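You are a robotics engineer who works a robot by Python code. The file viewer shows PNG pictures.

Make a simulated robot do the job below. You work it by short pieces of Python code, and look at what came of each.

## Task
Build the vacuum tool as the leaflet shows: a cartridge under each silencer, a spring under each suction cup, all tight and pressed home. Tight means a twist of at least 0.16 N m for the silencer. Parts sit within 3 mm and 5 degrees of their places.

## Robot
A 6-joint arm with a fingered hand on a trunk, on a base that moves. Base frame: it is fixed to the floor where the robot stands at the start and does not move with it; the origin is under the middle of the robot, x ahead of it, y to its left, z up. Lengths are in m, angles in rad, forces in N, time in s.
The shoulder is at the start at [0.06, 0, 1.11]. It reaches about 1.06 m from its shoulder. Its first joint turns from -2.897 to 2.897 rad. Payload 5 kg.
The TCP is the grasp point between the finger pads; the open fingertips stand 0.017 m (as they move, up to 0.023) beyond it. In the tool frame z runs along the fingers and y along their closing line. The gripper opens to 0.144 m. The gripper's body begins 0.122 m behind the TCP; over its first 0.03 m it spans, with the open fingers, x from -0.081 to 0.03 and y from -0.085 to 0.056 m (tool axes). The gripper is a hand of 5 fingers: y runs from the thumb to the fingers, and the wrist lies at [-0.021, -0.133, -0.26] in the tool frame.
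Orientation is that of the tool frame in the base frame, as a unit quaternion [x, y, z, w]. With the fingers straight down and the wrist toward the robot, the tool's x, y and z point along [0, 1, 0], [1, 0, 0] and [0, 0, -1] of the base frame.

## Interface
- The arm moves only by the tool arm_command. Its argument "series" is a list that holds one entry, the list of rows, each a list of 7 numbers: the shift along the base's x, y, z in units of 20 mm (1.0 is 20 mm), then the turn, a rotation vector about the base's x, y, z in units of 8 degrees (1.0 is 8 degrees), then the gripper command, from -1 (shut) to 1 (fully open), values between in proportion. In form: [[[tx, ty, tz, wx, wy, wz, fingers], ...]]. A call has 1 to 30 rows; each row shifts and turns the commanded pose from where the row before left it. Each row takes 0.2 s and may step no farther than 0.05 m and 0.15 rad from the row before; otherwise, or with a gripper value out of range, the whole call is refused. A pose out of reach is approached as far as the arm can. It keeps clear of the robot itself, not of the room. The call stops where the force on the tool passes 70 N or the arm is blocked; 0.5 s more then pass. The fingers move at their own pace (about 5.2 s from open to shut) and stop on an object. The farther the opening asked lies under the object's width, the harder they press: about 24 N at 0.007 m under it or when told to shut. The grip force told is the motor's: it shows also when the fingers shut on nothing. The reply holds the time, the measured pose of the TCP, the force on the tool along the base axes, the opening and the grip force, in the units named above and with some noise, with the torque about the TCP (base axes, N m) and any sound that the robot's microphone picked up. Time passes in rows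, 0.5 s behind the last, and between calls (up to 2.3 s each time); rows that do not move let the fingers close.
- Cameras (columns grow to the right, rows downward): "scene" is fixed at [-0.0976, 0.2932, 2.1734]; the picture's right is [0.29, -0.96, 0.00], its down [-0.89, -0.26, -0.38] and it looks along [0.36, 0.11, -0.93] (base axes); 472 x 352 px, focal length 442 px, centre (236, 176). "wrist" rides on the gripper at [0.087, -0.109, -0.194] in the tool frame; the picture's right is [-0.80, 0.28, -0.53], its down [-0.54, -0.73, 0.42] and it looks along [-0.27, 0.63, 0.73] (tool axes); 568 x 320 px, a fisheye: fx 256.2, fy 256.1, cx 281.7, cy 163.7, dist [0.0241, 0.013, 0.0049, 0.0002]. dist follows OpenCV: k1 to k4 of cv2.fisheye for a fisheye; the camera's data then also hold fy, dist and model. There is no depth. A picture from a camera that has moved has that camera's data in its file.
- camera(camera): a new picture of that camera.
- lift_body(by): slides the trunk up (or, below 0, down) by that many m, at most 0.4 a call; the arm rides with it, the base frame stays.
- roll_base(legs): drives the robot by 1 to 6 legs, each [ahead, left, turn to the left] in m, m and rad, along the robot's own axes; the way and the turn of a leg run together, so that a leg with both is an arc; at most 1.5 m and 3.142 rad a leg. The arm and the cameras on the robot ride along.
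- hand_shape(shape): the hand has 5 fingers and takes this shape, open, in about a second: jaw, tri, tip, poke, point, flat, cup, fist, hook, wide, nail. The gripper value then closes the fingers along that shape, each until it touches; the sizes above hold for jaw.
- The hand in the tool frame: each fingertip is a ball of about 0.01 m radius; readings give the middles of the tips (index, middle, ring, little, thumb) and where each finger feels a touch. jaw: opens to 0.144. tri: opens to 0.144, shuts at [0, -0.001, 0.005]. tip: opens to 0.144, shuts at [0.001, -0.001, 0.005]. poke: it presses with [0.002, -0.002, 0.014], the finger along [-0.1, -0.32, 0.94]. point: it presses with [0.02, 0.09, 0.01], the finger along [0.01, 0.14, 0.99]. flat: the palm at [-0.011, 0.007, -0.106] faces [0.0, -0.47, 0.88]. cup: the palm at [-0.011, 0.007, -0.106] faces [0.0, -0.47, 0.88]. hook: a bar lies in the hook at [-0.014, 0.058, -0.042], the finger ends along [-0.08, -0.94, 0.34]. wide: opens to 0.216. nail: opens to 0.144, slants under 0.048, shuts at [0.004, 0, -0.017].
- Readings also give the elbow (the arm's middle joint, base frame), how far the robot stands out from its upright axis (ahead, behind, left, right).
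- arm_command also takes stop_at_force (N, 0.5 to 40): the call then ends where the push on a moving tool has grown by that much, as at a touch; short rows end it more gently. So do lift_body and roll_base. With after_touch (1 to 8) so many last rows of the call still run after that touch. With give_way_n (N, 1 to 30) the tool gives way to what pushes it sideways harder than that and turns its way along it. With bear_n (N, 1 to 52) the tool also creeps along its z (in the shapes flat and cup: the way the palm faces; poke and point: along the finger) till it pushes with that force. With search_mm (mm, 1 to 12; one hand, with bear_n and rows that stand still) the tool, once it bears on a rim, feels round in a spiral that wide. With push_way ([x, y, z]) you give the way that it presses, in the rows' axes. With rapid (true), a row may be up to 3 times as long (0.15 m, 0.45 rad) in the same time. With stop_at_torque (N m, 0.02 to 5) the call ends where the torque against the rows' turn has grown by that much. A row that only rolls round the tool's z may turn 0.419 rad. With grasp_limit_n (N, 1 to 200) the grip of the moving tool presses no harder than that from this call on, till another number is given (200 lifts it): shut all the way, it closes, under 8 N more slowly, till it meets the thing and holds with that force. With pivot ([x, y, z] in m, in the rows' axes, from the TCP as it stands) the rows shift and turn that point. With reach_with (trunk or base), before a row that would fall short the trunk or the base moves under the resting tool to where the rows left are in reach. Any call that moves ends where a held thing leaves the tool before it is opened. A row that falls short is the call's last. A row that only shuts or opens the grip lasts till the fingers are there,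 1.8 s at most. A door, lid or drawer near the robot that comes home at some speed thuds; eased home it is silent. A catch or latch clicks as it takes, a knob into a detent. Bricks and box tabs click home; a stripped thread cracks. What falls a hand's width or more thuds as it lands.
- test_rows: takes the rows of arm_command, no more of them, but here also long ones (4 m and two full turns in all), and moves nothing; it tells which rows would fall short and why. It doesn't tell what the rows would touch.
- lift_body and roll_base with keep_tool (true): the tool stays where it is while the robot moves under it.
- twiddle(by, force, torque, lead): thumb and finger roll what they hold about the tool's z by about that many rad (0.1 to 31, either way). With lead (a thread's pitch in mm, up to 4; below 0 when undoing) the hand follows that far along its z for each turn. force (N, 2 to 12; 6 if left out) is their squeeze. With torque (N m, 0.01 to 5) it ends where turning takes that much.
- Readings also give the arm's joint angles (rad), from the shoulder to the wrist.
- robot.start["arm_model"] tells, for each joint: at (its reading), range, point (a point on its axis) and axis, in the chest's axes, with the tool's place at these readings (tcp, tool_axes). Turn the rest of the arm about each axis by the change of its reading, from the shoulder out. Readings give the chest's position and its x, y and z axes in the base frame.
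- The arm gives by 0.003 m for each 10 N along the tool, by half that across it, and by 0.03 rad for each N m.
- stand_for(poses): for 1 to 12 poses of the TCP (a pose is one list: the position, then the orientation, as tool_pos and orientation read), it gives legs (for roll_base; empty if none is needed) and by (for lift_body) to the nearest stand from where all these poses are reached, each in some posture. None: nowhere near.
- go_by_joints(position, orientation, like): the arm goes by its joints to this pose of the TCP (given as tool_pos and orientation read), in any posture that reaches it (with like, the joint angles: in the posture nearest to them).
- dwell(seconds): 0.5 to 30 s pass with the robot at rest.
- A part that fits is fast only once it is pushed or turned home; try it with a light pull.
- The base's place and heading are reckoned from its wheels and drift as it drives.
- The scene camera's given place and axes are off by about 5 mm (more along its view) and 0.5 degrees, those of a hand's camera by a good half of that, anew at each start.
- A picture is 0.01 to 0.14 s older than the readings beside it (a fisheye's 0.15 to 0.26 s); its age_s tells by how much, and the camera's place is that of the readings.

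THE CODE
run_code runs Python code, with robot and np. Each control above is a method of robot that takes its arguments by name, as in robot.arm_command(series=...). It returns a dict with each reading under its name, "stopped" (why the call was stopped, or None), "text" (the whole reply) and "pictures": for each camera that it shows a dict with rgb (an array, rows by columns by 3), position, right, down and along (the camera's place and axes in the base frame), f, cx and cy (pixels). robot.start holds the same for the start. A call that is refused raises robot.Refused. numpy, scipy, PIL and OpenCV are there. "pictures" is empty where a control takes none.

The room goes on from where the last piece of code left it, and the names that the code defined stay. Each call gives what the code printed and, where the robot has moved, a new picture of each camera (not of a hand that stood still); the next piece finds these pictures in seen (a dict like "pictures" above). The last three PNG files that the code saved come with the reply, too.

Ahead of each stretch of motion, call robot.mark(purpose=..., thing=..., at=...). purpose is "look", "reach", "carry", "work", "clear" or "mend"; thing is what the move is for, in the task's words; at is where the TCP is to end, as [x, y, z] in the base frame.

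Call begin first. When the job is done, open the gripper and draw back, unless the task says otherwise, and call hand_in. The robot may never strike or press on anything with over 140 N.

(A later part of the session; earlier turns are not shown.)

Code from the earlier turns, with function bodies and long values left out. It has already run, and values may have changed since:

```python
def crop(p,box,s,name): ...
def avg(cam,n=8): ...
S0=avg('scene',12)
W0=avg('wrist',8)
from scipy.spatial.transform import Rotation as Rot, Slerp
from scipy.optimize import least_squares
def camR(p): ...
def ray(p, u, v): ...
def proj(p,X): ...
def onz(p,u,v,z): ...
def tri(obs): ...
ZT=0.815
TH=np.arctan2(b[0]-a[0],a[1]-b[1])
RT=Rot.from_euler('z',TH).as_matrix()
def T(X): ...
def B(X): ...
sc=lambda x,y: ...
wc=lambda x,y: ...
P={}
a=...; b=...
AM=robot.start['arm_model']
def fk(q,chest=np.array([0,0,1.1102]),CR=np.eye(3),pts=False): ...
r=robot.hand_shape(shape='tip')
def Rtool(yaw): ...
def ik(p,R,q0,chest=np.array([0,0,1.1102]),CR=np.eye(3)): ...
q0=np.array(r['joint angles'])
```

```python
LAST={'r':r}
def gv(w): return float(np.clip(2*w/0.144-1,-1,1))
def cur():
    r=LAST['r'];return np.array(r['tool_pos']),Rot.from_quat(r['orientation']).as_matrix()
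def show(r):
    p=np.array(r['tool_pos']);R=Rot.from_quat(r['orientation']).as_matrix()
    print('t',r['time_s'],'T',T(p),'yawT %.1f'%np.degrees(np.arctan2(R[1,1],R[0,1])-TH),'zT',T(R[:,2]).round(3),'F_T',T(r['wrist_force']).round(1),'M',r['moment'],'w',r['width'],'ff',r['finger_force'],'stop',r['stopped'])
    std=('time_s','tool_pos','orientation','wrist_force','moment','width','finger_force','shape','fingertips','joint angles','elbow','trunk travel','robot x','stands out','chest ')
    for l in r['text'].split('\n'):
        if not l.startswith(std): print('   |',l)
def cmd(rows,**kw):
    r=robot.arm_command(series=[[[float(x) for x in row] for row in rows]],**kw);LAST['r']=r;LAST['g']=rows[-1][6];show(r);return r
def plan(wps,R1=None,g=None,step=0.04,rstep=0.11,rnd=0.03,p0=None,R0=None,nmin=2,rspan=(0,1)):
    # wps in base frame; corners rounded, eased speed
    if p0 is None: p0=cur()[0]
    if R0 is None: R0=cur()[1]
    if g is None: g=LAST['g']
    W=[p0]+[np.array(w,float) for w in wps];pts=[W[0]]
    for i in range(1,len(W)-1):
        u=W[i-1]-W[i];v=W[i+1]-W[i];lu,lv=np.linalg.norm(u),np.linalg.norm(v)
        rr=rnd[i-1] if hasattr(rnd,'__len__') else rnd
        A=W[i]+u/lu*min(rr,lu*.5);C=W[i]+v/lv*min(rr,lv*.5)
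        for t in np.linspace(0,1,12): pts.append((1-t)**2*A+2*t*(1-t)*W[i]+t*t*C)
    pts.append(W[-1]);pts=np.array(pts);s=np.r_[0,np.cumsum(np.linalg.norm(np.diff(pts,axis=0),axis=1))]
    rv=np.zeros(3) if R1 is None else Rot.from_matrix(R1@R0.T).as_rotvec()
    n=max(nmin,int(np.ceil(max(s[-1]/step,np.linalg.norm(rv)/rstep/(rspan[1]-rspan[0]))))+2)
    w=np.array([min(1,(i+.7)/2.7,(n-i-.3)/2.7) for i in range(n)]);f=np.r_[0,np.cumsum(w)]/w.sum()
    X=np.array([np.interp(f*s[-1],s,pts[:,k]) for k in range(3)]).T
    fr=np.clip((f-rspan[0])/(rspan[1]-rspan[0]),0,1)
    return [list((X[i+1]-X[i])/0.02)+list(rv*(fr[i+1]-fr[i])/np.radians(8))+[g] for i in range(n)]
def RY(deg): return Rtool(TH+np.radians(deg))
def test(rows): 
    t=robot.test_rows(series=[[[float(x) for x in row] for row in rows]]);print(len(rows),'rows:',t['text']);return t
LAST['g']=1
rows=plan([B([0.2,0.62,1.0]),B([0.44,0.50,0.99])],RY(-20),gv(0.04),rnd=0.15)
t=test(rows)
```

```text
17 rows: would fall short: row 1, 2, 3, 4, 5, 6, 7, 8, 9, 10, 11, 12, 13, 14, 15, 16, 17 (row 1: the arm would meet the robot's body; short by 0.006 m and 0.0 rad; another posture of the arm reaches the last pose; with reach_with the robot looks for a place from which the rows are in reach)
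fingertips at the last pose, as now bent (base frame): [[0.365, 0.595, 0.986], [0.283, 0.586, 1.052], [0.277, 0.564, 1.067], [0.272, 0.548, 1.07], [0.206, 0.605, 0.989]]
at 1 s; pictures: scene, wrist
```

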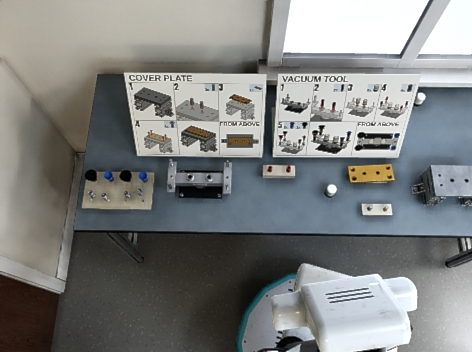

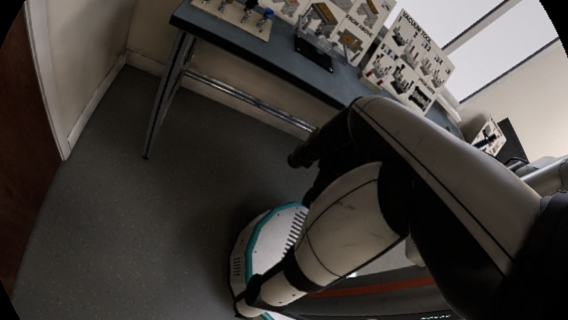

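```python
for yaw,rs in [(-20,(0.5,1)),(-15,(0,1)),(0,(0,1)),(20,(0,1))]:
    rows=plan([B([0.2,0.62,1.0]),B([0.44,0.50,0.99])],RY(yaw),gv(0.04),rnd=0.15,rspan=rs)
    print(yaw);t=test(rows)
for d in [[1,0,0,0,0,0],[0,1,0,0,0,0],[0,0,1,0,0,0],[0,0,-1,0,0,0],[0,0,0,0,0,1],[0,0,0,0,0,0]]:
    print(d);test([d+[1]])
```

```text
-20
17 rows: would fall short: row 1, 2, 3, 4, 5, 6, 7, 8, 9, 10, 11, 12, 13, 14, 15, 16, 17 (row 1: the arm would meet the robot's body; short by 0.006 m and 0.0 rad; another posture of the arm reaches the last pose; with reach_with the robot looks for a place from which the rows are in reach)
fingertips at the last pose, as now bent (base frame): [[0.365, 0.595, 0.986], [0.283, 0.587, 1.052], [0.277, 0.564, 1.067], [0.273, 0.548, 1.07], [0.206, 0.605, 0.989]]
-15
17 rows: would fall short: row 1, 2, 3, 4, 5, 6, 7, 8, 9, 10, 11, 12, 13, 14, 15, 16, 17 (row 1: the arm would meet the robot's body; short by 0.006 m and 0.0 rad; another posture of the arm reaches the last pose; with reach_with the robot looks for a place from which the rows are in reach)
fingertips at the last pose, as now bent (base frame): [[0.365, 0.602, 0.985], [0.285, 0.586, 1.052], [0.28, 0.563, 1.067], [0.277, 0.547, 1.07], [0.206, 0.598, 0.989]]
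0
17 rows: would fall short: row 1, 2, 3, 4, 5, 6, 7, 8, 9, 10, 11, 12, 13, 14, 15, 16, 17 (row 1: the arm would meet the robot's body; short by 0.006 m and 0.0 rad; another posture of the arm reaches the last pose; with reach_with the robot looks for a place from which the rows are in reach)
fingertips at the last pose, as now bent (base frame): [[0.362, 0.621, 0.985], [0.288, 0.585, 1.052], [0.29, 0.562, 1.067], [0.291, 0.545, 1.07], [0.209, 0.577, 0.989]]
20
17 rows: would fall short: row 1, 2, 3, 4, 5, 6, 7, 8, 9, 10, 11, 12, 13, 14, 15, 16, 17 (row 1: the arm would meet the robot's body; short by 0.006 m and 0.0 rad; another posture of the arm reaches the last pose; with reach_with the robot looks for a place from which the rows are in reach)
fingertips at the last pose, as now bent (base frame): [[0.35, 0.645, 0.985], [0.293, 0.586, 1.052], [0.302, 0.564, 1.068], [0.309, 0.55, 1.07], [0.222, 0.551, 0.989]]
[1, 0, 0, 0, 0, 0]
1 rows: would fall short: row 1 (row 1: the arm would meet the robot's body; short by 0.016 m and 0.0 rad; no clear posture reaches the last pose from here; it does with the base 0.0 m ahead and 0.3 to the left; it does with the tool turned by [0.192, -0.192, 0.0] rad about the base axes; with reach_with the robot looks for a place from which the rows are in reach)
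fingertips at the last pose, as now bent (base frame): [[-0.171, 0.562, 0.967], [-0.252, 0.548, 1.033], [-0.257, 0.525, 1.049], [-0.26, 0.509, 1.052], [-0.33, 0.561, 0.97]]
[0, 1, 0, 0, 0, 0]
1 rows: would fall short: row 1 (row 1: the arm would meet the robot's body; short by 0.015 m and 0.0 rad; no clear posture reaches the last pose from here; it does with the base -0.45 m ahead and 0.0 to the left; with reach_with the robot looks for a place from which the rows are in reach)
fingertips at the last pose, as now bent (base frame): [[-0.191, 0.582, 0.967], [-0.272, 0.568, 1.033], [-0.277, 0.545, 1.049], [-0.28, 0.529, 1.052], [-0.35, 0.581, 0.97]]
[0, 0, 1, 0, 0, 0]
1 rows: every row is in reach
fingertips at the last pose, as now bent (base frame): [[-0.191, 0.562, 0.987], [-0.272, 0.548, 1.053], [-0.277, 0.525, 1.069], [-0.28, 0.509, 1.072], [-0.35, 0.561, 0.99]]
[0, 0, -1, 0, 0, 0]
1 rows: every row is in reach
fingertips at the last pose, as now bent (base frame): [[-0.191, 0.562, 0.947], [-0.272, 0.548, 1.013], [-0.277, 0.525, 1.029], [-0.28, 0.509, 1.032], [-0.35, 0.561, 0.95]]
[0, 0, 0, 0, 0, 1]
1 rows: every row is in reach
fingertips at the last pose, as now bent (base frame): [[-0.192, 0.572, 0.967], [-0.27, 0.547, 1.033], [-0.272, 0.524, 1.049], [-0.273, 0.507, 1.052], [-0.349, 0.549, 0.97]]
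[0, 0, 0, 0, 0, 0]
1 rows: every row is in reach
fingertips at the last pose, as now bent (base frame): [[-0.191, 0.562, 0.967], [-0.272, 0.548, 1.033], [-0.277, 0.525, 1.049], [-0.28, 0.509, 1.052], [-0.35, 0.561, 0.97]]
at 1 s; pictures: scene, wrist
```

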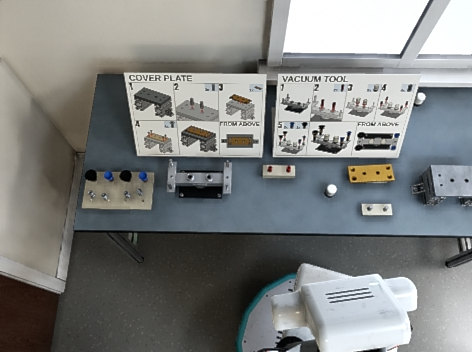

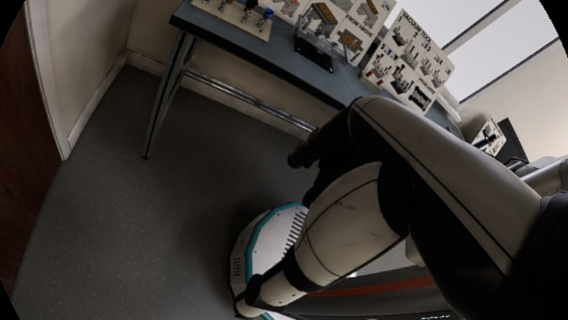

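```python
p0,R0=cur();qc=np.array(LAST['r']['joint angles']);CH=np.array(r['chest position']);CR=np.array(r['chest axes']).T
pf,Rf=fk(qc,CH,CR);print(pf-p0)
def tq(rows):
    return robot.test_rows(series=[[[float(x) for x in row] for row in rows]])['text'].split('\n')[0]
for i in range(6):
  for s in (1,-1):
    d=np.zeros(6);d[i]=s
    q,e=ik(pf+d[:3]*.02,Rot.from_rotvec(d[3:]*np.radians(8)).as_matrix()@Rf,qc,CH,CR)
    print(d,(q-qc).round(3),tq([list(d)+[1]])[:110])
```

```text
[ 0.0007 -0.0043  0.0034]
[1. 0. 0. 0. 0. 0.] [ 0.022 -0.051  0.     0.089  0.034 -0.067  0.039] would fall short: row 1 (row 1: the arm would meet the robot's body; short by 0.016 m and 0.0 rad; no clear po
[-1.  0.  0.  0.  0.  0.] [-0.021  0.059  0.    -0.104 -0.046  0.08  -0.053] every row is in reach
[0. 1. 0. 0. 0. 0.] [ 0.018  0.07   0.    -0.122 -0.051  0.062 -0.08 ] would fall short: row 1 (row 1: the arm would meet the robot's body; short by 0.015 m and 0.0 rad; no clear po
[ 0. -1.  0.  0.  0.  0.] [-0.019 -0.06   0.     0.103  0.04  -0.048  0.065] every row is in reach
[0. 0. 1. 0. 0. 0.] [ 0.    -0.012  0.    -0.028 -0.04   0.058 -0.055] every row is in reach
[ 0.  0. -1.  0.  0.  0.] [-0.     0.015  0.     0.023  0.035 -0.053  0.05 ] every row is in reach
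[0. 0. 0. 1. 0. 0.] [-0.034 -0.098  0.     0.183  0.054 -0.205  0.262] every row is in reach
[ 0.  0.  0. -1.  0.  0.] [ 0.032  0.14   0.    -0.247 -0.166  0.306 -0.354] would fall short: row 1 (row 1: the arm would meet the robot's body; short by 0.0 m and 0.122 rad; no clear po
[0. 0. 0. 0. 1. 0.] [ 0.042 -0.104  0.     0.139  0.212 -0.214  0.11 ] would fall short: row 1 (row 1: the arm would meet the robot's body; short by 0.0 m and 0.122 rad; no clear po
[ 0.  0.  0.  0. -1.  0.] [-0.036  0.122  0.    -0.164 -0.269  0.255 -0.189] every row is in reach
[0. 0. 0. 0. 0. 1.] [-0.013 -0.066  0.     0.113  0.043 -0.155  0.005] every row is in reach
[ 0.  0.  0.  0.  0. -1.] [ 0.015  0.07   0.    -0.123 -0.063  0.171 -0.023] would fall short: row 1 (row 1: the arm would meet the robot's body; short by 0.0 m and 0.087 rad; no clear po
at 1 s; pictures: scene, wrist
```

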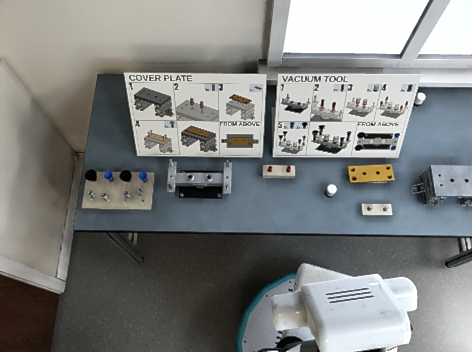

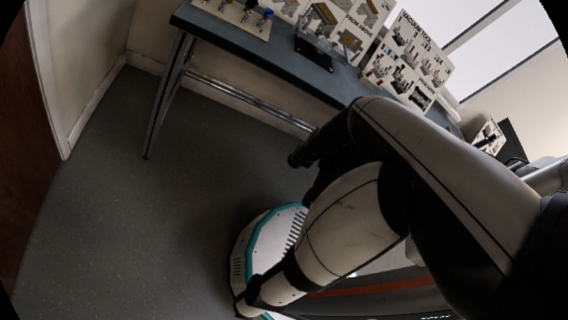

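```python
import time,re
def jrows(qs,g=1):
    pp,RR=fk(qs[0],CH,CR);rows=[]
    for q in qs[1:]:
        p,R=fk(q,CH,CR);rows.append(list((p-pp)/.02)+list(Rot.from_matrix(R@RR.T).as_rotvec()/np.radians(8))+[g]);pp,RR=p,R
    return rows
t0=time.time()
for q1 in [0.95,1.0,1.05,1.1,1.15,1.2,1.3,1.4]:
    qa=qc.copy();qa[1]=q1
    qs=[qc,(qc+qa)/2,qa]
    for k in range(1,28):
        q=qa.copy();q[0]+=0.09*k;qs.append(q)
    s=tq(jrows(qs));m=re.search(r'row (\d+)',s)
    print(q1,qs[int(m.group(1))][0] if m else None,s[s.find('('):][:60] if m else s)
print(time.time()-t0)
crop(S0,(220,250,440,352),6,'a.png')
```

```text
0.95 -2.188 (row 3: the arm would meet the robot's body; short by 0.055 
1.0 -2.188 (row 3: the arm would meet the robot's body; short by 0.054 
1.05 -2.188 (row 3: the arm would meet the robot's body; short by 0.053 
1.1 -2.188 (row 3: the arm would meet the robot's body; short by 0.052 
1.15 -2.188 (row 3: the arm would meet the robot's body; short by 0.051 
1.2 -2.188 (row 3: the arm would meet the robot's body; short by 0.05 m
1.3 -2.188 (row 3: the arm would meet the robot's body; short by 0.047 
1.4 -2.188 (row 3: the arm would meet the robot's body; short by 0.044 
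62.165178537368774
at 1 s; pictures: scene, wrist, a.png
```

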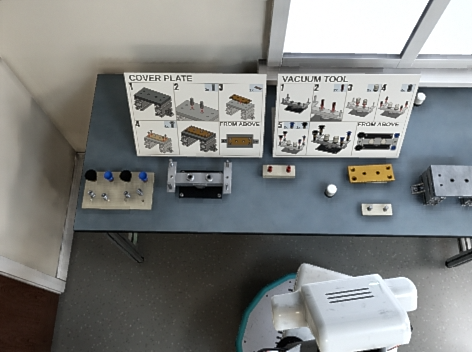

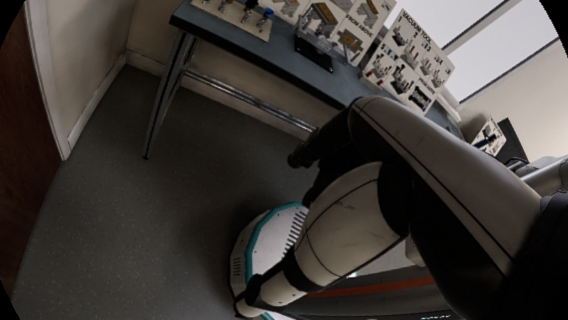

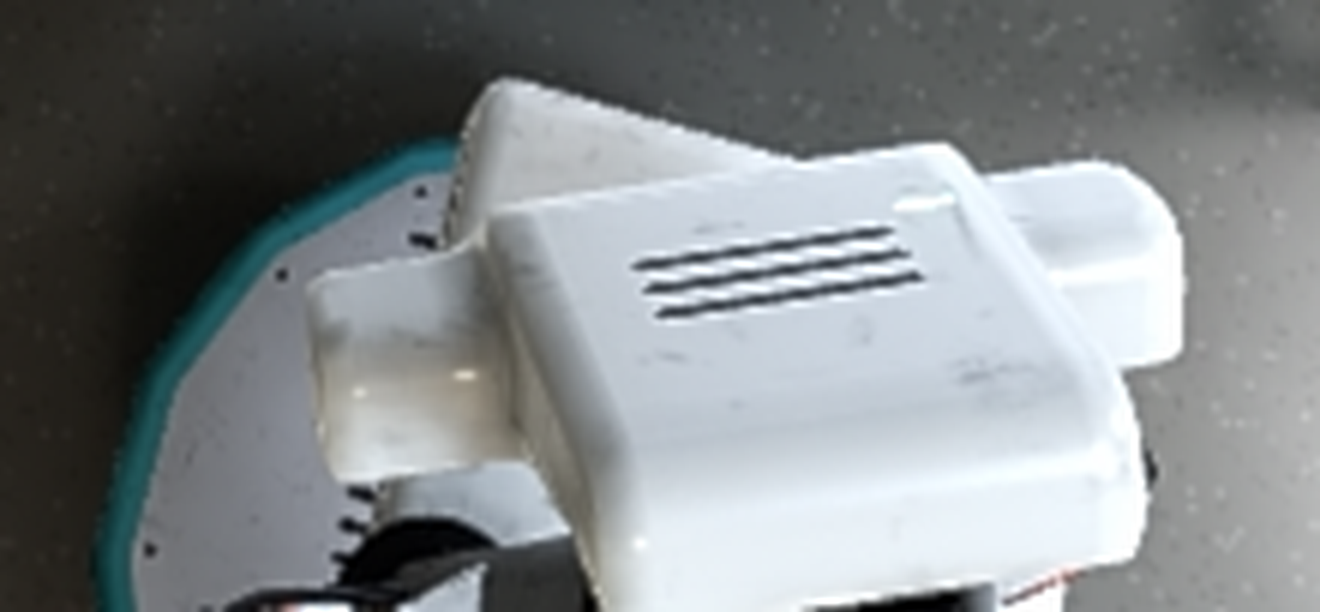

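```python
for a0 in [-2.2,-2.1,-2.0,-1.8,-1.6,-1.4,-1.0,-0.5,0,0.5]:
    q=qc.copy();q[0]=a0
    s=tq(jrows([qc,q]));print(a0,s[s.find('short by'):][:200])
for q1 in [0.3,0.6,1.6,1.8]:
    qa=qc.copy();qa[1]=q1
    qs=[qc+(qa-qc)*t for t in np.linspace(0,1,6)]
    for k in range(1,6):
        q=qa.copy();q[0]+=0.09*k;qs.append(q)
    s=tq(jrows(qs));print(q1,s[:200])
```

```text
-2.2 short by 0.047 m and 0.07 rad; no clear posture reaches the last pose from here; it does with the base 0.071 m ahead and 0.071 to the left; it does with the tool turned by [0.175, -0.192, 0.0] rad abo
-2.1 short by 0.113 m and 0.175 rad; another posture of the arm reaches the last pose; with reach_with the robot looks for a place from which the rows are in reach)
-2.0 short by 0.177 m and 0.279 rad; another posture of the arm reaches the last pose; with reach_with the robot looks for a place from which the rows are in reach)
-1.8 short by 0.304 m and 0.471 rad; another posture of the arm reaches the last pose; with reach_with the robot looks for a place from which the rows are in reach)
-1.6 short by 0.428 m and 0.681 rad; another posture of the arm reaches the last pose; with reach_with the robot looks for a place from which the rows are in reach)
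-1.4 short by 0.548 m and 0.873 rad; another posture of the arm reaches the last pose; with reach_with the robot looks for a place from which the rows are in reach)
-1.0 short by 0.769 m and 1.274 rad; another posture of the arm reaches the last pose; with reach_with the robot looks for a place from which the rows are in reach)
-0.5 short by 1.001 m and 1.763 rad; another posture of the arm reaches the last pose; with reach_with the robot looks for a place from which the rows are in reach)
0 short by 1.167 m and 2.251 rad; another posture of the arm reaches the last pose; with reach_with the robot looks for a place from which the rows are in reach)
0.5 short by 1.254 m and 2.74 rad; another posture of the arm reaches the last pose; with reach_with the robot looks for a place from which the rows are in reach)
0.3 would fall short: row 1, 2, 3, 4, 5, 6, 7, 8, 9, 10 (row 1: the arm would meet the robot's body; short by 0.011 m and 0.017 rad; no clear posture reaches the last pose from here; it does with the base
0.6 would fall short: row 2, 3, 4, 5, 6, 7, 8, 9, 10 (row 2: the arm would meet the robot's body; short by 0.01 m and 0.017 rad; the last pose is in reach with the trunk moved by -0.05 m; with reach_with 
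1.6 would fall short: row 6, 7, 8, 9, 10 (row 6: the arm would meet the robot's body; short by 0.036 m and 0.087 rad; another posture of the arm reaches the last pose; with reach_with the robot looks for 
1.8 would fall short: row 6, 7, 8, 9, 10 (row 6: the arm would meet the robot's body; short by 0.026 m and 0.087 rad; another posture of the arm reaches the last pose; with reach_with the robot looks for
at 1 s; pictures: scene, wrist
```

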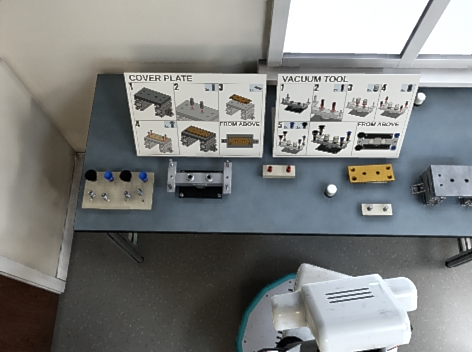

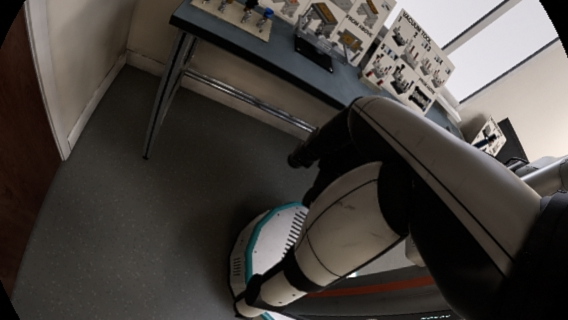

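```python
def pose(X,yaw): return [float(x) for x in X]+[float(x) for x in Rot.from_matrix(RY(yaw)).as_quat()]
A=[pose(B([.546,.208,.865]),-20),pose(B([.546,.147,.865]),-20),pose(B([.503,.461,.9]),-20),pose(B([.503,.404,.9]),-20),pose(B([.48,.01,.85]),-30),pose(B([.828,-.324,.85]),20)]
C=[pose(B([.51,.779,.86]),0),pose(B([.456,.779,.85]),0),pose(B([.464,.346,.93]),0)]
print(robot.stand_for(poses=A)['text']);print(robot.stand_for(poses=A+C)['text'])
X=B([0.44,0.50,1.0]);qg,e=ik(X,RY(-20),np.array([-1.29,.63,0,1.57,-1.11,1.13,1.55]));print(qg,e)
for t in np.linspace(0,1,8): print(T(fk(qc+(qg-qc)*t)[0]))
```

```text
legs: [[0.225, 0.075, 0.0]]
by: -0.3
legs: None
by: None
[-1.4172  0.5231  0.      1.4845 -1.1057  1.3985  1.3876] 1.0787104372354917e-09
[-0.1045  0.6079  0.9765]
[-0.0187  0.6257  0.9823]
[0.0671 0.6314 0.9873]
[0.1512 0.6254 0.9915]
[0.2319 0.6084 0.9948]
[0.3078 0.581  0.9973]
[0.3775 0.5445 0.999 ]
[0.44 0.5  1.  ]
at 1 s; pictures: scene, wrist
```

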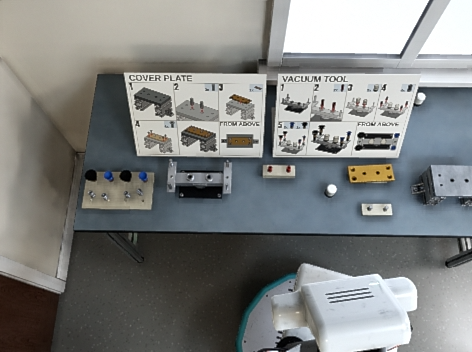

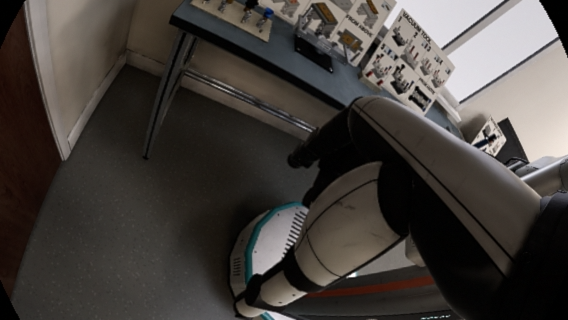

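```python
for n,X,ys in [('look',[.44,.5,1.0],[-20]),('cart1',[.546,.208,.865],[-20,0,-40]),('cart2',[.546,.147,.865],[-20]),('cart2up',[.546,.147,.98],[-20]),('portL',[.503,.461,.9],[-20]),('portR',[.503,.404,.9],[-20]),('portRup',[.503,.404,.98],[-20]),('sil1',[.48,.01,.85],[-30,-50,-70]),('sil2',[.828,-.324,.85],[0,20])]:
    for y in ys:
        print(n,y,ik(B(X),RY(y),[-0.9,.4,0,2,-1.2,.7,1.7])[0].round(2),robot.stand_for(poses=[pose(B(X),y)])['text'].replace('\n',' '))
```

```text
look -20 [-1.42  0.52  0.    1.48 -1.11  1.4   1.39] legs: [] by: 0.0
cart1 -20 [-0.89  0.35  0.    2.15 -1.35  0.66  1.8 ] legs: [] by: 0.0
cart1 0 [-0.8   0.3   0.    2.23 -1.54  0.36  1.79] legs: [] by: 0.0
cart1 -40 [-0.95  0.43  0.    2.02 -1.21  0.95  1.85] legs: [] by: 0.0
cart2 -20 [-0.77  0.28  0.    2.25 -1.44  0.57  1.84] legs: [] by: 0.0
cart2up -20 [-0.77  0.05  0.    2.19 -1.06  0.74  1.3 ] legs: [] by: 0.0
portL -20 [-1.29  0.63  0.    1.57 -1.11  1.13  1.55] legs: [] by: 0.0
portR -20 [-1.24  0.52  0.    1.76 -1.13  1.03  1.61] legs: [] by: 0.0
portRup -20 [-1.24  0.41  0.    1.71 -1.09  1.17  1.42] legs: [] by: 0.0
sil1 -30 [-0.53  0.12  0.    2.54 -1.73  0.51  2.14] legs: [] by: 0.0
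sil1 -50 [-0.63  0.19  0.    2.44 -1.41  0.76  2.09] legs: [] by: 0.0
sil1 -70 [-0.67  0.28  0.    2.31 -1.2   0.98  2.1 ] legs: [] by: 0.0
sil2 0 [ 0.2   1.05  0.    0.96 -2.46 -0.69  2.5 ] legs: [[0.15, 0.0, 0.0]] by: 0.0
sil2 20 [ 0.24  1.22  0.    0.65 -2.24 -1.07  2.27] legs: [[0.15, 0.0, 0.0]] by: 0.0
at 1 s; pictures: scene, wrist
```

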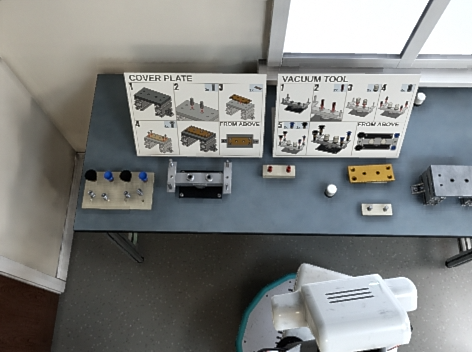

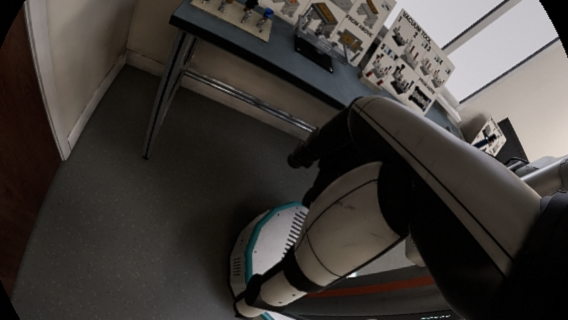

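```python
robot.mark(purpose='reach',thing='cartridge',at=[0.469,0.348,0.865])
X=B([0.44,0.50,0.99]);qg,e=ik(X,RY(-20),qg);ps=pose(X,-20)
try:
    r=robot.go_by_joints(position=ps[:3],orientation=ps[3:],like=[float(x) for x in qg]);LAST['r']=r;print(r['text'])
except robot.Refused as ex: print('refused',ex)
```

```text
refused it found no way there; nothing moved
at 1 s; pictures: scene, wrist
```

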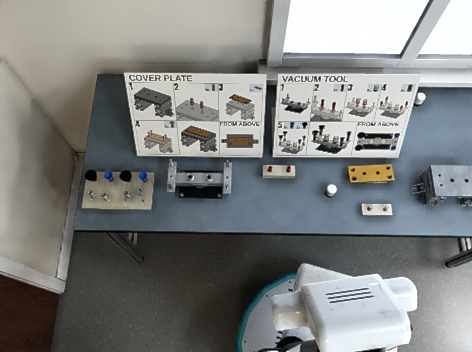

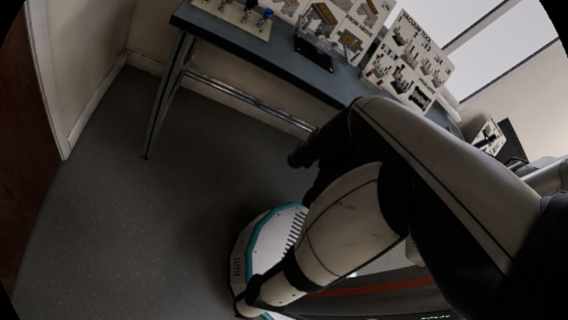

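```python
def qpose(q,dz=0):
    p,R=fk(q,CH+[0,0,dz],CR);return [float(x) for x in p-(pf-p0)]+[float(x) for x in Rot.from_matrix(R).as_quat()]
def rowto(ps):
    p,R=cur();return [list((np.array(ps[:3])-p)/.02)+list((Rot.from_quat(ps[3:])*Rot.from_matrix(R).inv()).as_rotvec()/np.radians(8))+[1]]
for dz in [0,-0.1,-0.2,-0.3,-0.45]:
  for a0 in (-2.21,):
    q=np.array([a0,1.9,0,0.5,-1.1,1.0,1.5]);ps=qpose(q,dz)
    s=tq(rowto(ps));print(dz,np.round(ps[:3],2),robot.stand_for(poses=[ps])['text'].replace('\n',' '),s[s.find('short by'):][:170])
for a0 in [-2.26,-2.23,-2.2,-2.17,-2.14,-2.11]:
    o=[]
    for q1 in [0.9,1.3,1.7,2.0]:
        q=qc.copy();q[0]=a0;q[1]=q1;o.append(robot.stand_for(poses=[qpose(q)])['text'].replace('\n',' '))
    print(a0,o)
W=avg('wrist',4);crop(255*(W['rgb']/255)**.5,(200,100,568,320),3.5,'a.png')
```

```text
0 [-0.24  0.59  0.41] legs: [[0.0, 0.075, 0.0]] by: -0.2 short by 0.411 m and 0.733 rad; no clear posture reaches the last pose from here; it does with the base 0.0 m ahead and 0.1 to the left; it does with the tool turned by [
-0.1 [-0.24  0.59  0.31] legs: [[0.0, 0.075, 0.0]] by: -0.3 short by 0.485 m and 0.733 rad; no clear posture reaches the last pose from here; it does with the base -0.071 m ahead and 0.071 to the left and the trunk moved by -0.15;
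-0.2 [-0.24  0.59  0.21] legs: [[0.0, 0.075, 0.0]] by: -0.4 short by 0.552 m and 0.733 rad; no clear posture reaches the last pose from here; it does with the base -0.071 m ahead and 0.071 to the left and the trunk moved by -0.15;
-0.3 [-0.24  0.59  0.11] legs: [[0.0, 0.075, 0.0]] by: -0.5 short by 0.618 m and 0.716 rad; no clear posture reaches the last pose from here; it does with the base -0.071 m ahead and 0.071 to the left and the trunk moved by -0.3; 
-0.45 [-0.24  0.59 -0.04] legs: [[-0.15, 0.075, 0.0]] by: -0.5 short by 0.73 m and 0.716 rad; no clear posture reaches the last pose from here; with reach_with the robot looks for a place from which the rows are in reach)
-2.26 ['legs: [[-0.075, 0.075, 0.0], [0.0, 0.0, 0.524]] by: 0.0', 'legs: [[-0.075, 0.15, 0.0]] by: 0.0', 'legs: [[-0.075, 0.15, 0.0]] by: 0.0', 'legs: [[-0.075, 0.0, 0.0]] by: -0.1']
-2.23 ['legs: [[-0.3, 0.0, 0.0]] by: 0.0', 'legs: [[-0.15, 0.075, 0.0]] by: 0.0', 'legs: [[0.0, 0.075, 0.0]] by: -0.1', 'legs: [[-0.075, 0.0, 0.0]] by: -0.1']
-2.2 ['legs: [[-0.15, 0.075, 0.0], [0.0, 0.0, 0.262]] by: 0.0', 'legs: [[0.0, 0.15, 0.0]] by: 0.0', 'legs: [[0.0, 0.075, 0.0]] by: -0.1', 'legs: [[-0.075, 0.075, 0.0]] by: -0.1']
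-2.17 ['legs: [[-0.15, 0.075, 0.0], [0.0, 0.0, 0.262]] by: 0.0', 'legs: [[0.0, 0.15, 0.0]] by: 0.0', 'legs: [] by: -0.3', 'legs: [] by: -0.2']
-2.14 ['legs: [[-0.15, 0.075, 0.0], [0.0, 0.0, 0.262]] by: 0.0', 'legs: [[0.0, 0.15, 0.0]] by: 0.0', 'legs: [] by: -0.3', 'legs: [] by: -0.2']
-2.11 ['legs: [[-0.075, 0.075, 0.0], [0.0, 0.0, 0.262]] by: 0.0', 'legs: [[-0.075, 0.075, 0.0]] by: -0.1', 'legs: [] by: -0.3', 'legs: [] by: -0.2']
at 1 s; pictures: scene, wrist, a.png
```

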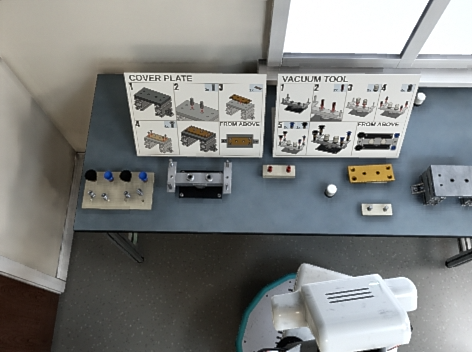

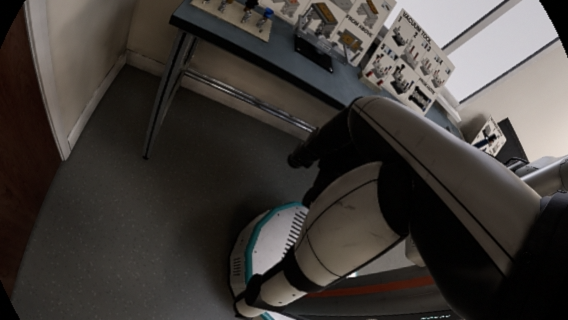

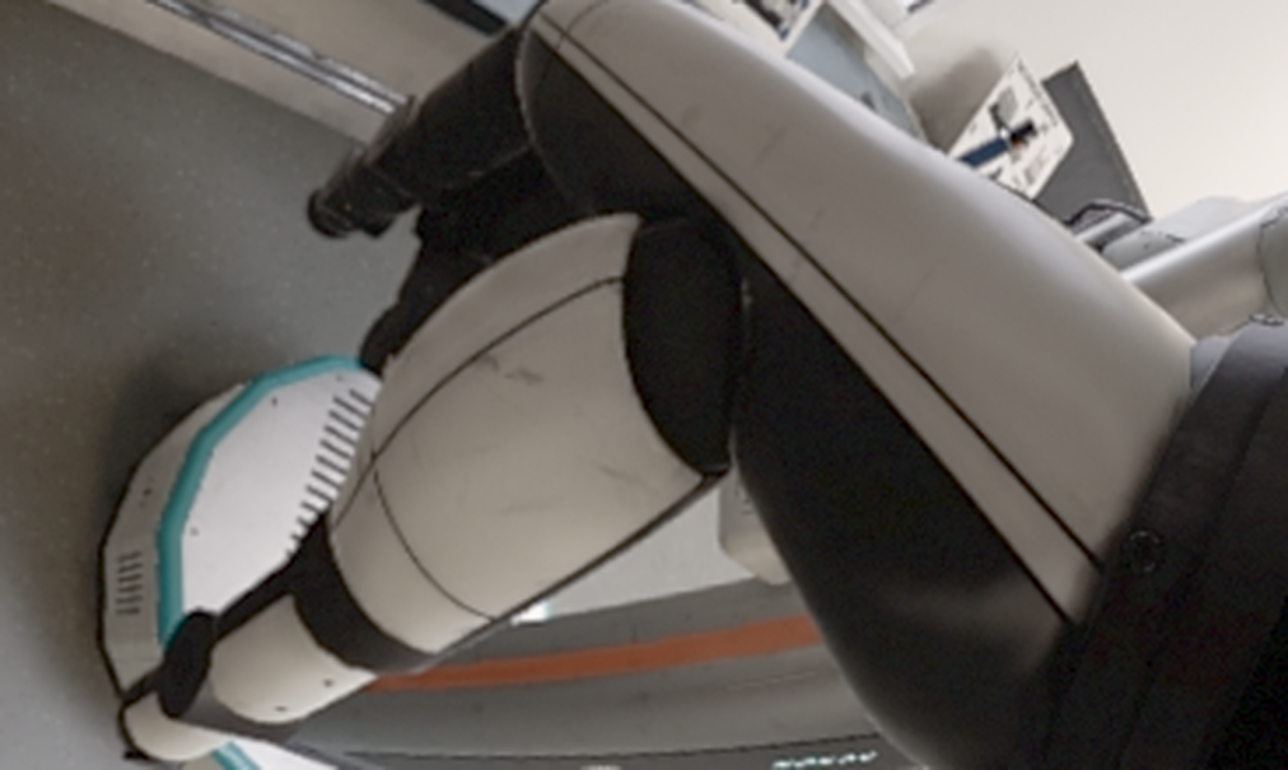

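```python
t0=time.time()
for a0 in [-2.6,-2.4,-2.33,-2.3,-2.28,-2.27,-2.26,-2.2,-2.19,-2.18,-2.17,-2.0,-1.7,-1.5,-1.1,-1.0,-0.93,-0.3,0,0.2,0.4]:
    q=np.array([a0,0.9,0,1.5,-1.2,1.5,1.5])
    print(a0,robot.stand_for(poses=[qpose(q)])['text'].replace('\n',' '))
print(time.time()-t0)
print(T(onz(S0,447,266,0.02)),T(onz(S0,142,260,0.02)),T(onz(S0,304,263,0.93)),onz(S0,304,263,0.93))
```

```text
-2.6 legs: [[0.0, 0.0, 0.262]] by: 0.0
-2.4 legs: [[-0.075, 0.0, 0.0]] by: 0.0
-2.33 legs: [] by: 0.0
-2.3 legs: [] by: 0.0
-2.28 legs: [] by: 0.0
-2.27 legs: [[0.0, 0.075, 0.0]] by: 0.0
-2.26 legs: [[-0.075, 0.0, 0.0]] by: 0.0
-2.2 legs: [[-0.075, 0.0, 0.0]] by: 0.0
-2.19 legs: [[-0.075, 0.0, 0.0]] by: 0.0
-2.18 legs: [] by: 0.0
-2.17 legs: [] by: 0.0
-2.0 legs: [] by: 0.0
-1.7 legs: [] by: 0.0
-1.5 legs: [] by: 0.0
-1.1 legs: [] by: 0.0
-1.0 legs: [] by: 0.0
-0.93 legs: [] by: 0.0
-0.3 legs: [] by: 0.0
0 legs: [] by: 0.0
0.2 legs: [] by: 0.0
0.4 legs: [] by: 0.0
6.269216775894165
[ 0.4018 -0.7107  0.02  ] [0.408  0.7745 0.02  ] [0.228 0.121 0.93 ] [0.1868 0.1782 0.93  ]
at 1 s; pictures: scene, wrist
```

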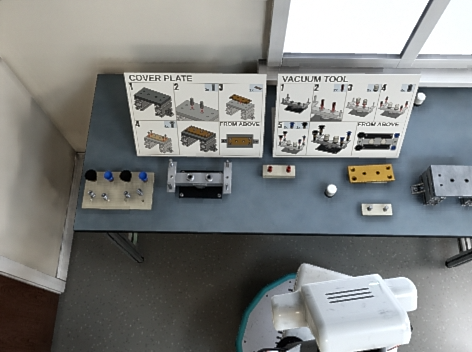

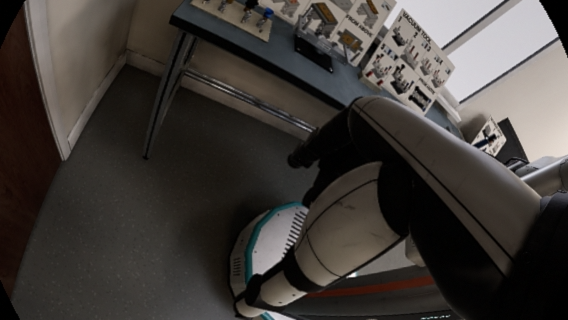

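```python
robot.mark(purpose='reach',thing='cartridge',at=[0.469,0.348,0.865])
try:
    r=robot.roll_base(legs=[[0,0,float(TH)]],keep_tool=True);LAST['r']=r;print(r['text'])
except robot.Refused as ex: print('refused',ex)
```

```text
time_s: 1.5
tool_pos: [-0.2679, 0.5619, 0.9711]
orientation: [0.707, 0.708, 0.0, 0.001]
wrist_force: [0.0, -1.2, -0.3]
moment: [-0.02, 0.0, -0.02]
width: 0.14
finger_force: 0.0
shape: tip
fingertips: [[0.0021, 0.076, 0.0064], [-0.013, -0.0055, -0.0665], [-0.0349, -0.0098, -0.0797], [-0.051, -0.0117, -0.087], [0.0005, -0.0831, 0.0027]]
joint angles: [-2.276, 0.897, 0.0, 0.929, -1.246, 2.176, 1.532]
elbow: [-0.1373, 0.2283, 1.2986]
trunk travel left (down, up): [-0.519, 0.071]
robot x, y, heading: [0.0013, 0.0017, 0.003]
stands out: [0.319, 0.455, 0.668, 0.319]
chest position: [-0.0025, 0.0006, 1.1102]
chest axes: [[1.0, 0.0018, 0.0017], [-0.0018, 1.0, -0.0021], [-0.0017, 0.0021, 1.0]]
cut short: leg 1
at 2 s; pictures: scene, wrist
```

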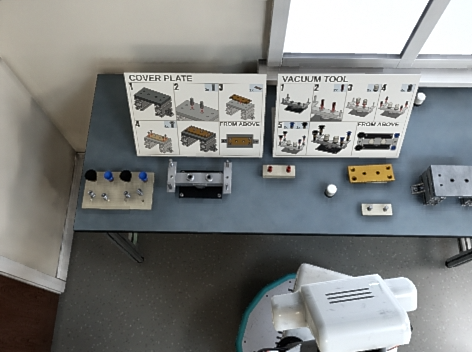

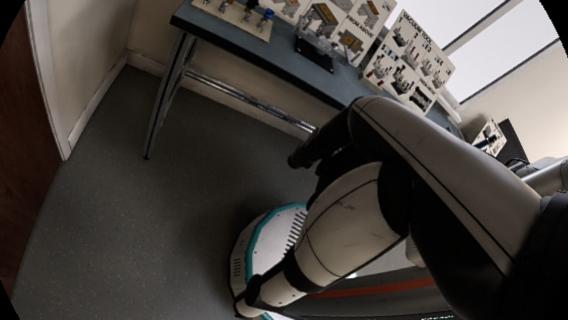

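```python
def sync():
    global p0,R0,qc,CH,CR,pf,Rf
    r=LAST['r'];p0,R0=cur();qc=np.array(r['joint angles']);CH=np.array(r['chest position']);CR=np.array(r['chest axes']).T;pf,Rf=fk(qc,CH,CR)
sync()
def sweep(qa,d,n):
    qs=[qc] if qa is None else [qc,(qc+qa)/2,qa]
    for k in range(n):
        q=qs[-1].copy();q[0]+=d;qs.append(q)
    s=tq(jrows(qs));m=re.search(r'row (\d+)',s)
    return (round(qs[int(m.group(1))][0],4),s[s.find('('):][:80]) if m else s
print(sweep(None,0.001,25))
print(sweep(None,-0.02,28))
for q1 in (0.82,1.2,1.57,2.0):
    qa=qc.copy();qa[1]=q1;print(q1,sweep(qa,0.002,25),sweep(qa,-0.02,27))
crop(avg('scene',4),(250,300,400,352),9,'a.png')
```

```text
every row is in reach
(np.float64(-2.376), "(row 5: the arm would meet the robot's body; short by 0.005 m and 0.0 rad; no cl")
0.82 every row is in reach (np.float64(-2.376), "(row 7: the arm would meet the robot's body; short by 0.006 m and 0.017 rad; no ")
1.2 (np.float64(-2.268), "(row 6: the arm would meet the robot's body; short by 0.003 m and 0.0 rad; no cl") (np.float64(-2.376), "(row 7: the arm would meet the robot's body; short by 0.004 m and 0.0 rad; no cl")
1.57 (np.float64(-2.266), "(row 7: the arm would meet the robot's body; short by 0.003 m and 0.0 rad; no cl") (np.float64(-2.376), "(row 7: the arm would meet the robot's body; short by 0.003 m and 0.0 rad; no cl")
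2.0 (np.float64(-2.276), "(row 2: the arm would meet the robot's body; short by 0.036 m and 0.052 rad; no ") (np.float64(-2.276), "(row 2: the arm would meet the robot's body; short by 0.036 m and 0.052 rad; no ")
at 2 s; pictures: scene, wrist, a.png
```

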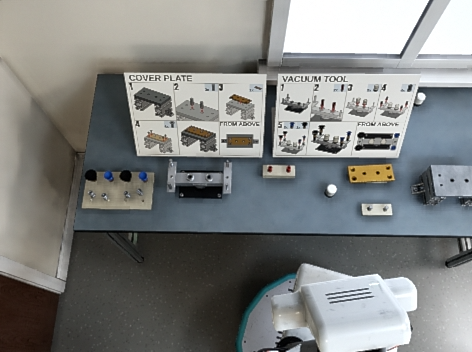

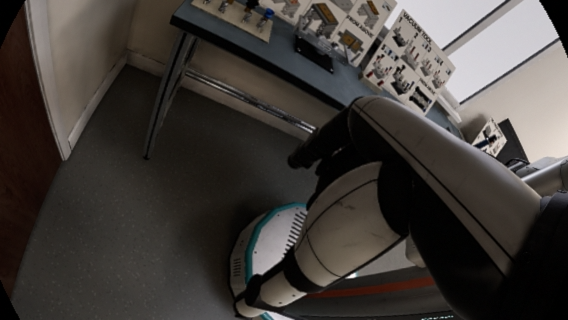

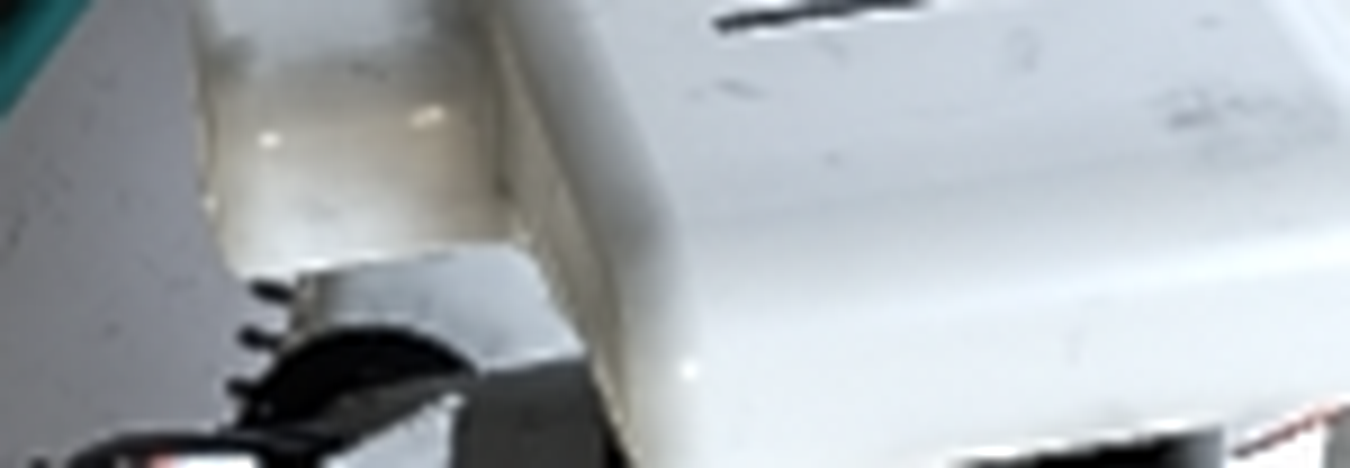

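```python
print('cur',sweep(None,0.002,30),sweep(None,0.003,30),sweep(None,0.004,30))
for q1 in (0.80,0.82,0.85):
    qa=qc.copy();qa[1]=q1
    for d in (0.002,0.004,0.02): print(q1,d,sweep(qa,d,28))
```

```text
cur every row is in reach every row is in reach every row is in reach
0.8 0.002 every row is in reach
0.8 0.004 every row is in reach
0.8 0.02 (np.float64(-2.256), "(row 3: the arm would meet the robot's body; short by 0.012 m and 0.017 rad; ano")
0.82 0.002 every row is in reach
0.82 0.004 every row is in reach
0.82 0.02 (np.float64(-2.256), "(row 3: the arm would meet the robot's body; short by 0.011 m and 0.017 rad; ano")
0.85 0.002 every row is in reach
0.85 0.004 every row is in reach
0.85 0.02 (np.float64(-2.256), "(row 3: the arm would meet the robot's body; short by 0.011 m and 0.017 rad; ano")
at 2 s; pictures: scene, wrist
```

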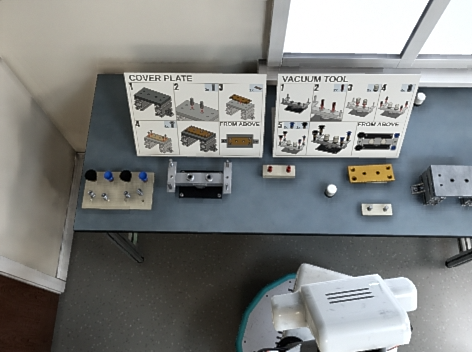

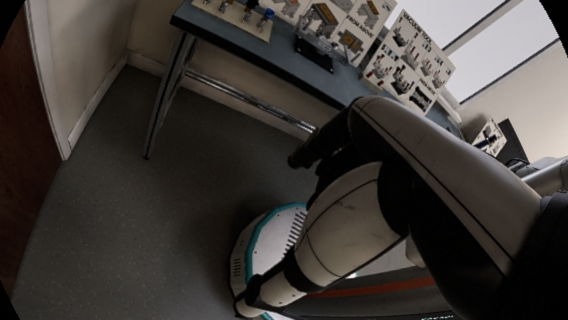

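```python
for d,n in [(0.004,26),(0.005,21),(0.006,18),(0.008,14),(0.01,11)]:
    qs=[qc.copy() for k in range(n+1)]
    for k in range(n+1): qs[k][0]+=d*k
    print(d,tq(jrows(qs+[(qs[-1]+qg)/2,qg]))[:160])
```

```text
0.004 would fall short: row 2, 3, 4, 5, 6, 7, 8, 9, 10, 11, 12, 13, 14, 15, 16, 17, 18, 19, 20, 21, 22, 23, 24, 25, 26, 27, 28 (row 2: the arm would meet the robot's 
0.005 would fall short: row 2, 3, 4, 5, 6, 7, 8, 9, 10, 11, 12, 13, 14, 15, 16, 17, 18, 19, 20, 21, 22, 23 (row 2: the arm would meet the robot's body; short by 0.005
0.006 would fall short: row 2, 3, 4, 5, 6, 7, 8, 9, 10, 11, 12, 13, 14, 15, 16, 17, 18, 19, 20 (row 2: the arm would meet the robot's body; short by 0.006 m and 0.017
0.008 would fall short: row 1, 2, 3, 4, 5, 6, 7, 8, 9, 10, 11, 12, 13, 14, 15, 16 (row 1: the arm would meet the robot's body; short by 0.004 m and 0.0 rad; another p
0.01 would fall short: row 1, 2, 3, 4, 5, 6, 7, 8, 9, 10, 11, 12, 13 (row 1: the arm would meet the robot's body; short by 0.005 m and 0.0 rad; another posture of th
at 2 s; pictures: scene, wrist
```

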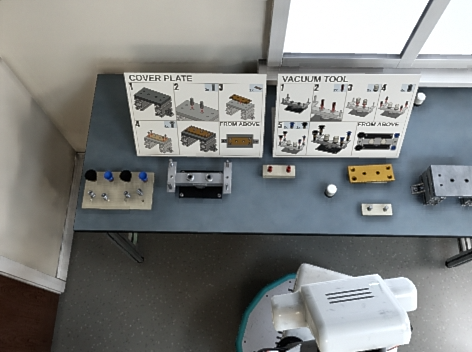

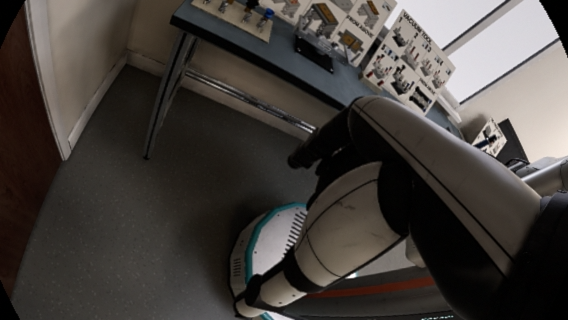

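```python
for d,n in [(0.004,26),(0.0045,23),(0.005,21),(0.006,18),(0.008,14),(0.01,11)]:
    qs=[qc.copy() for k in range(n+1)]
    for k in range(n+1): qs[k][0]+=d*k
    for k in range(4):
        q=qs[-1].copy();q[0]+=0.05;qs.append(q)
    s=tq(jrows(qs));print(d,s[:40],s[s.find('('):][:100])
```

```text
0.004 would fall short: row 27, 28, 29, 30 (ro (row 27: the arm would meet the robot's body; short by 0.032 m and 0.052 rad; another posture of the
0.0045 would fall short: row 6, 8, 14, 20, 24,  (row 6: the arm would meet the robot's body; short by 0.003 m and 0.0 rad; another posture of the ar
0.005 would fall short: row 2, 3, 4, 5, 6, 7,  (row 2: the arm would meet the robot's body; short by 0.003 m and 0.0 rad; another posture of the ar
0.006 would fall short: row 2, 3, 4, 5, 6, 7,  (row 2: the arm would meet the robot's body; short by 0.004 m and 0.0 rad; another posture of the ar
0.008 would fall short: row 1, 2, 3, 4, 5, 6,  (row 1: the arm would meet the robot's body; short by 0.004 m and 0.0 rad; another posture of the ar
0.01 would fall short: row 1, 2, 3, 4, 5, 6,  (row 1: the arm would meet the robot's body; short by 0.005 m and 0.0 rad; another posture of the ar
at 2 s; pictures: scene, wrist
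```

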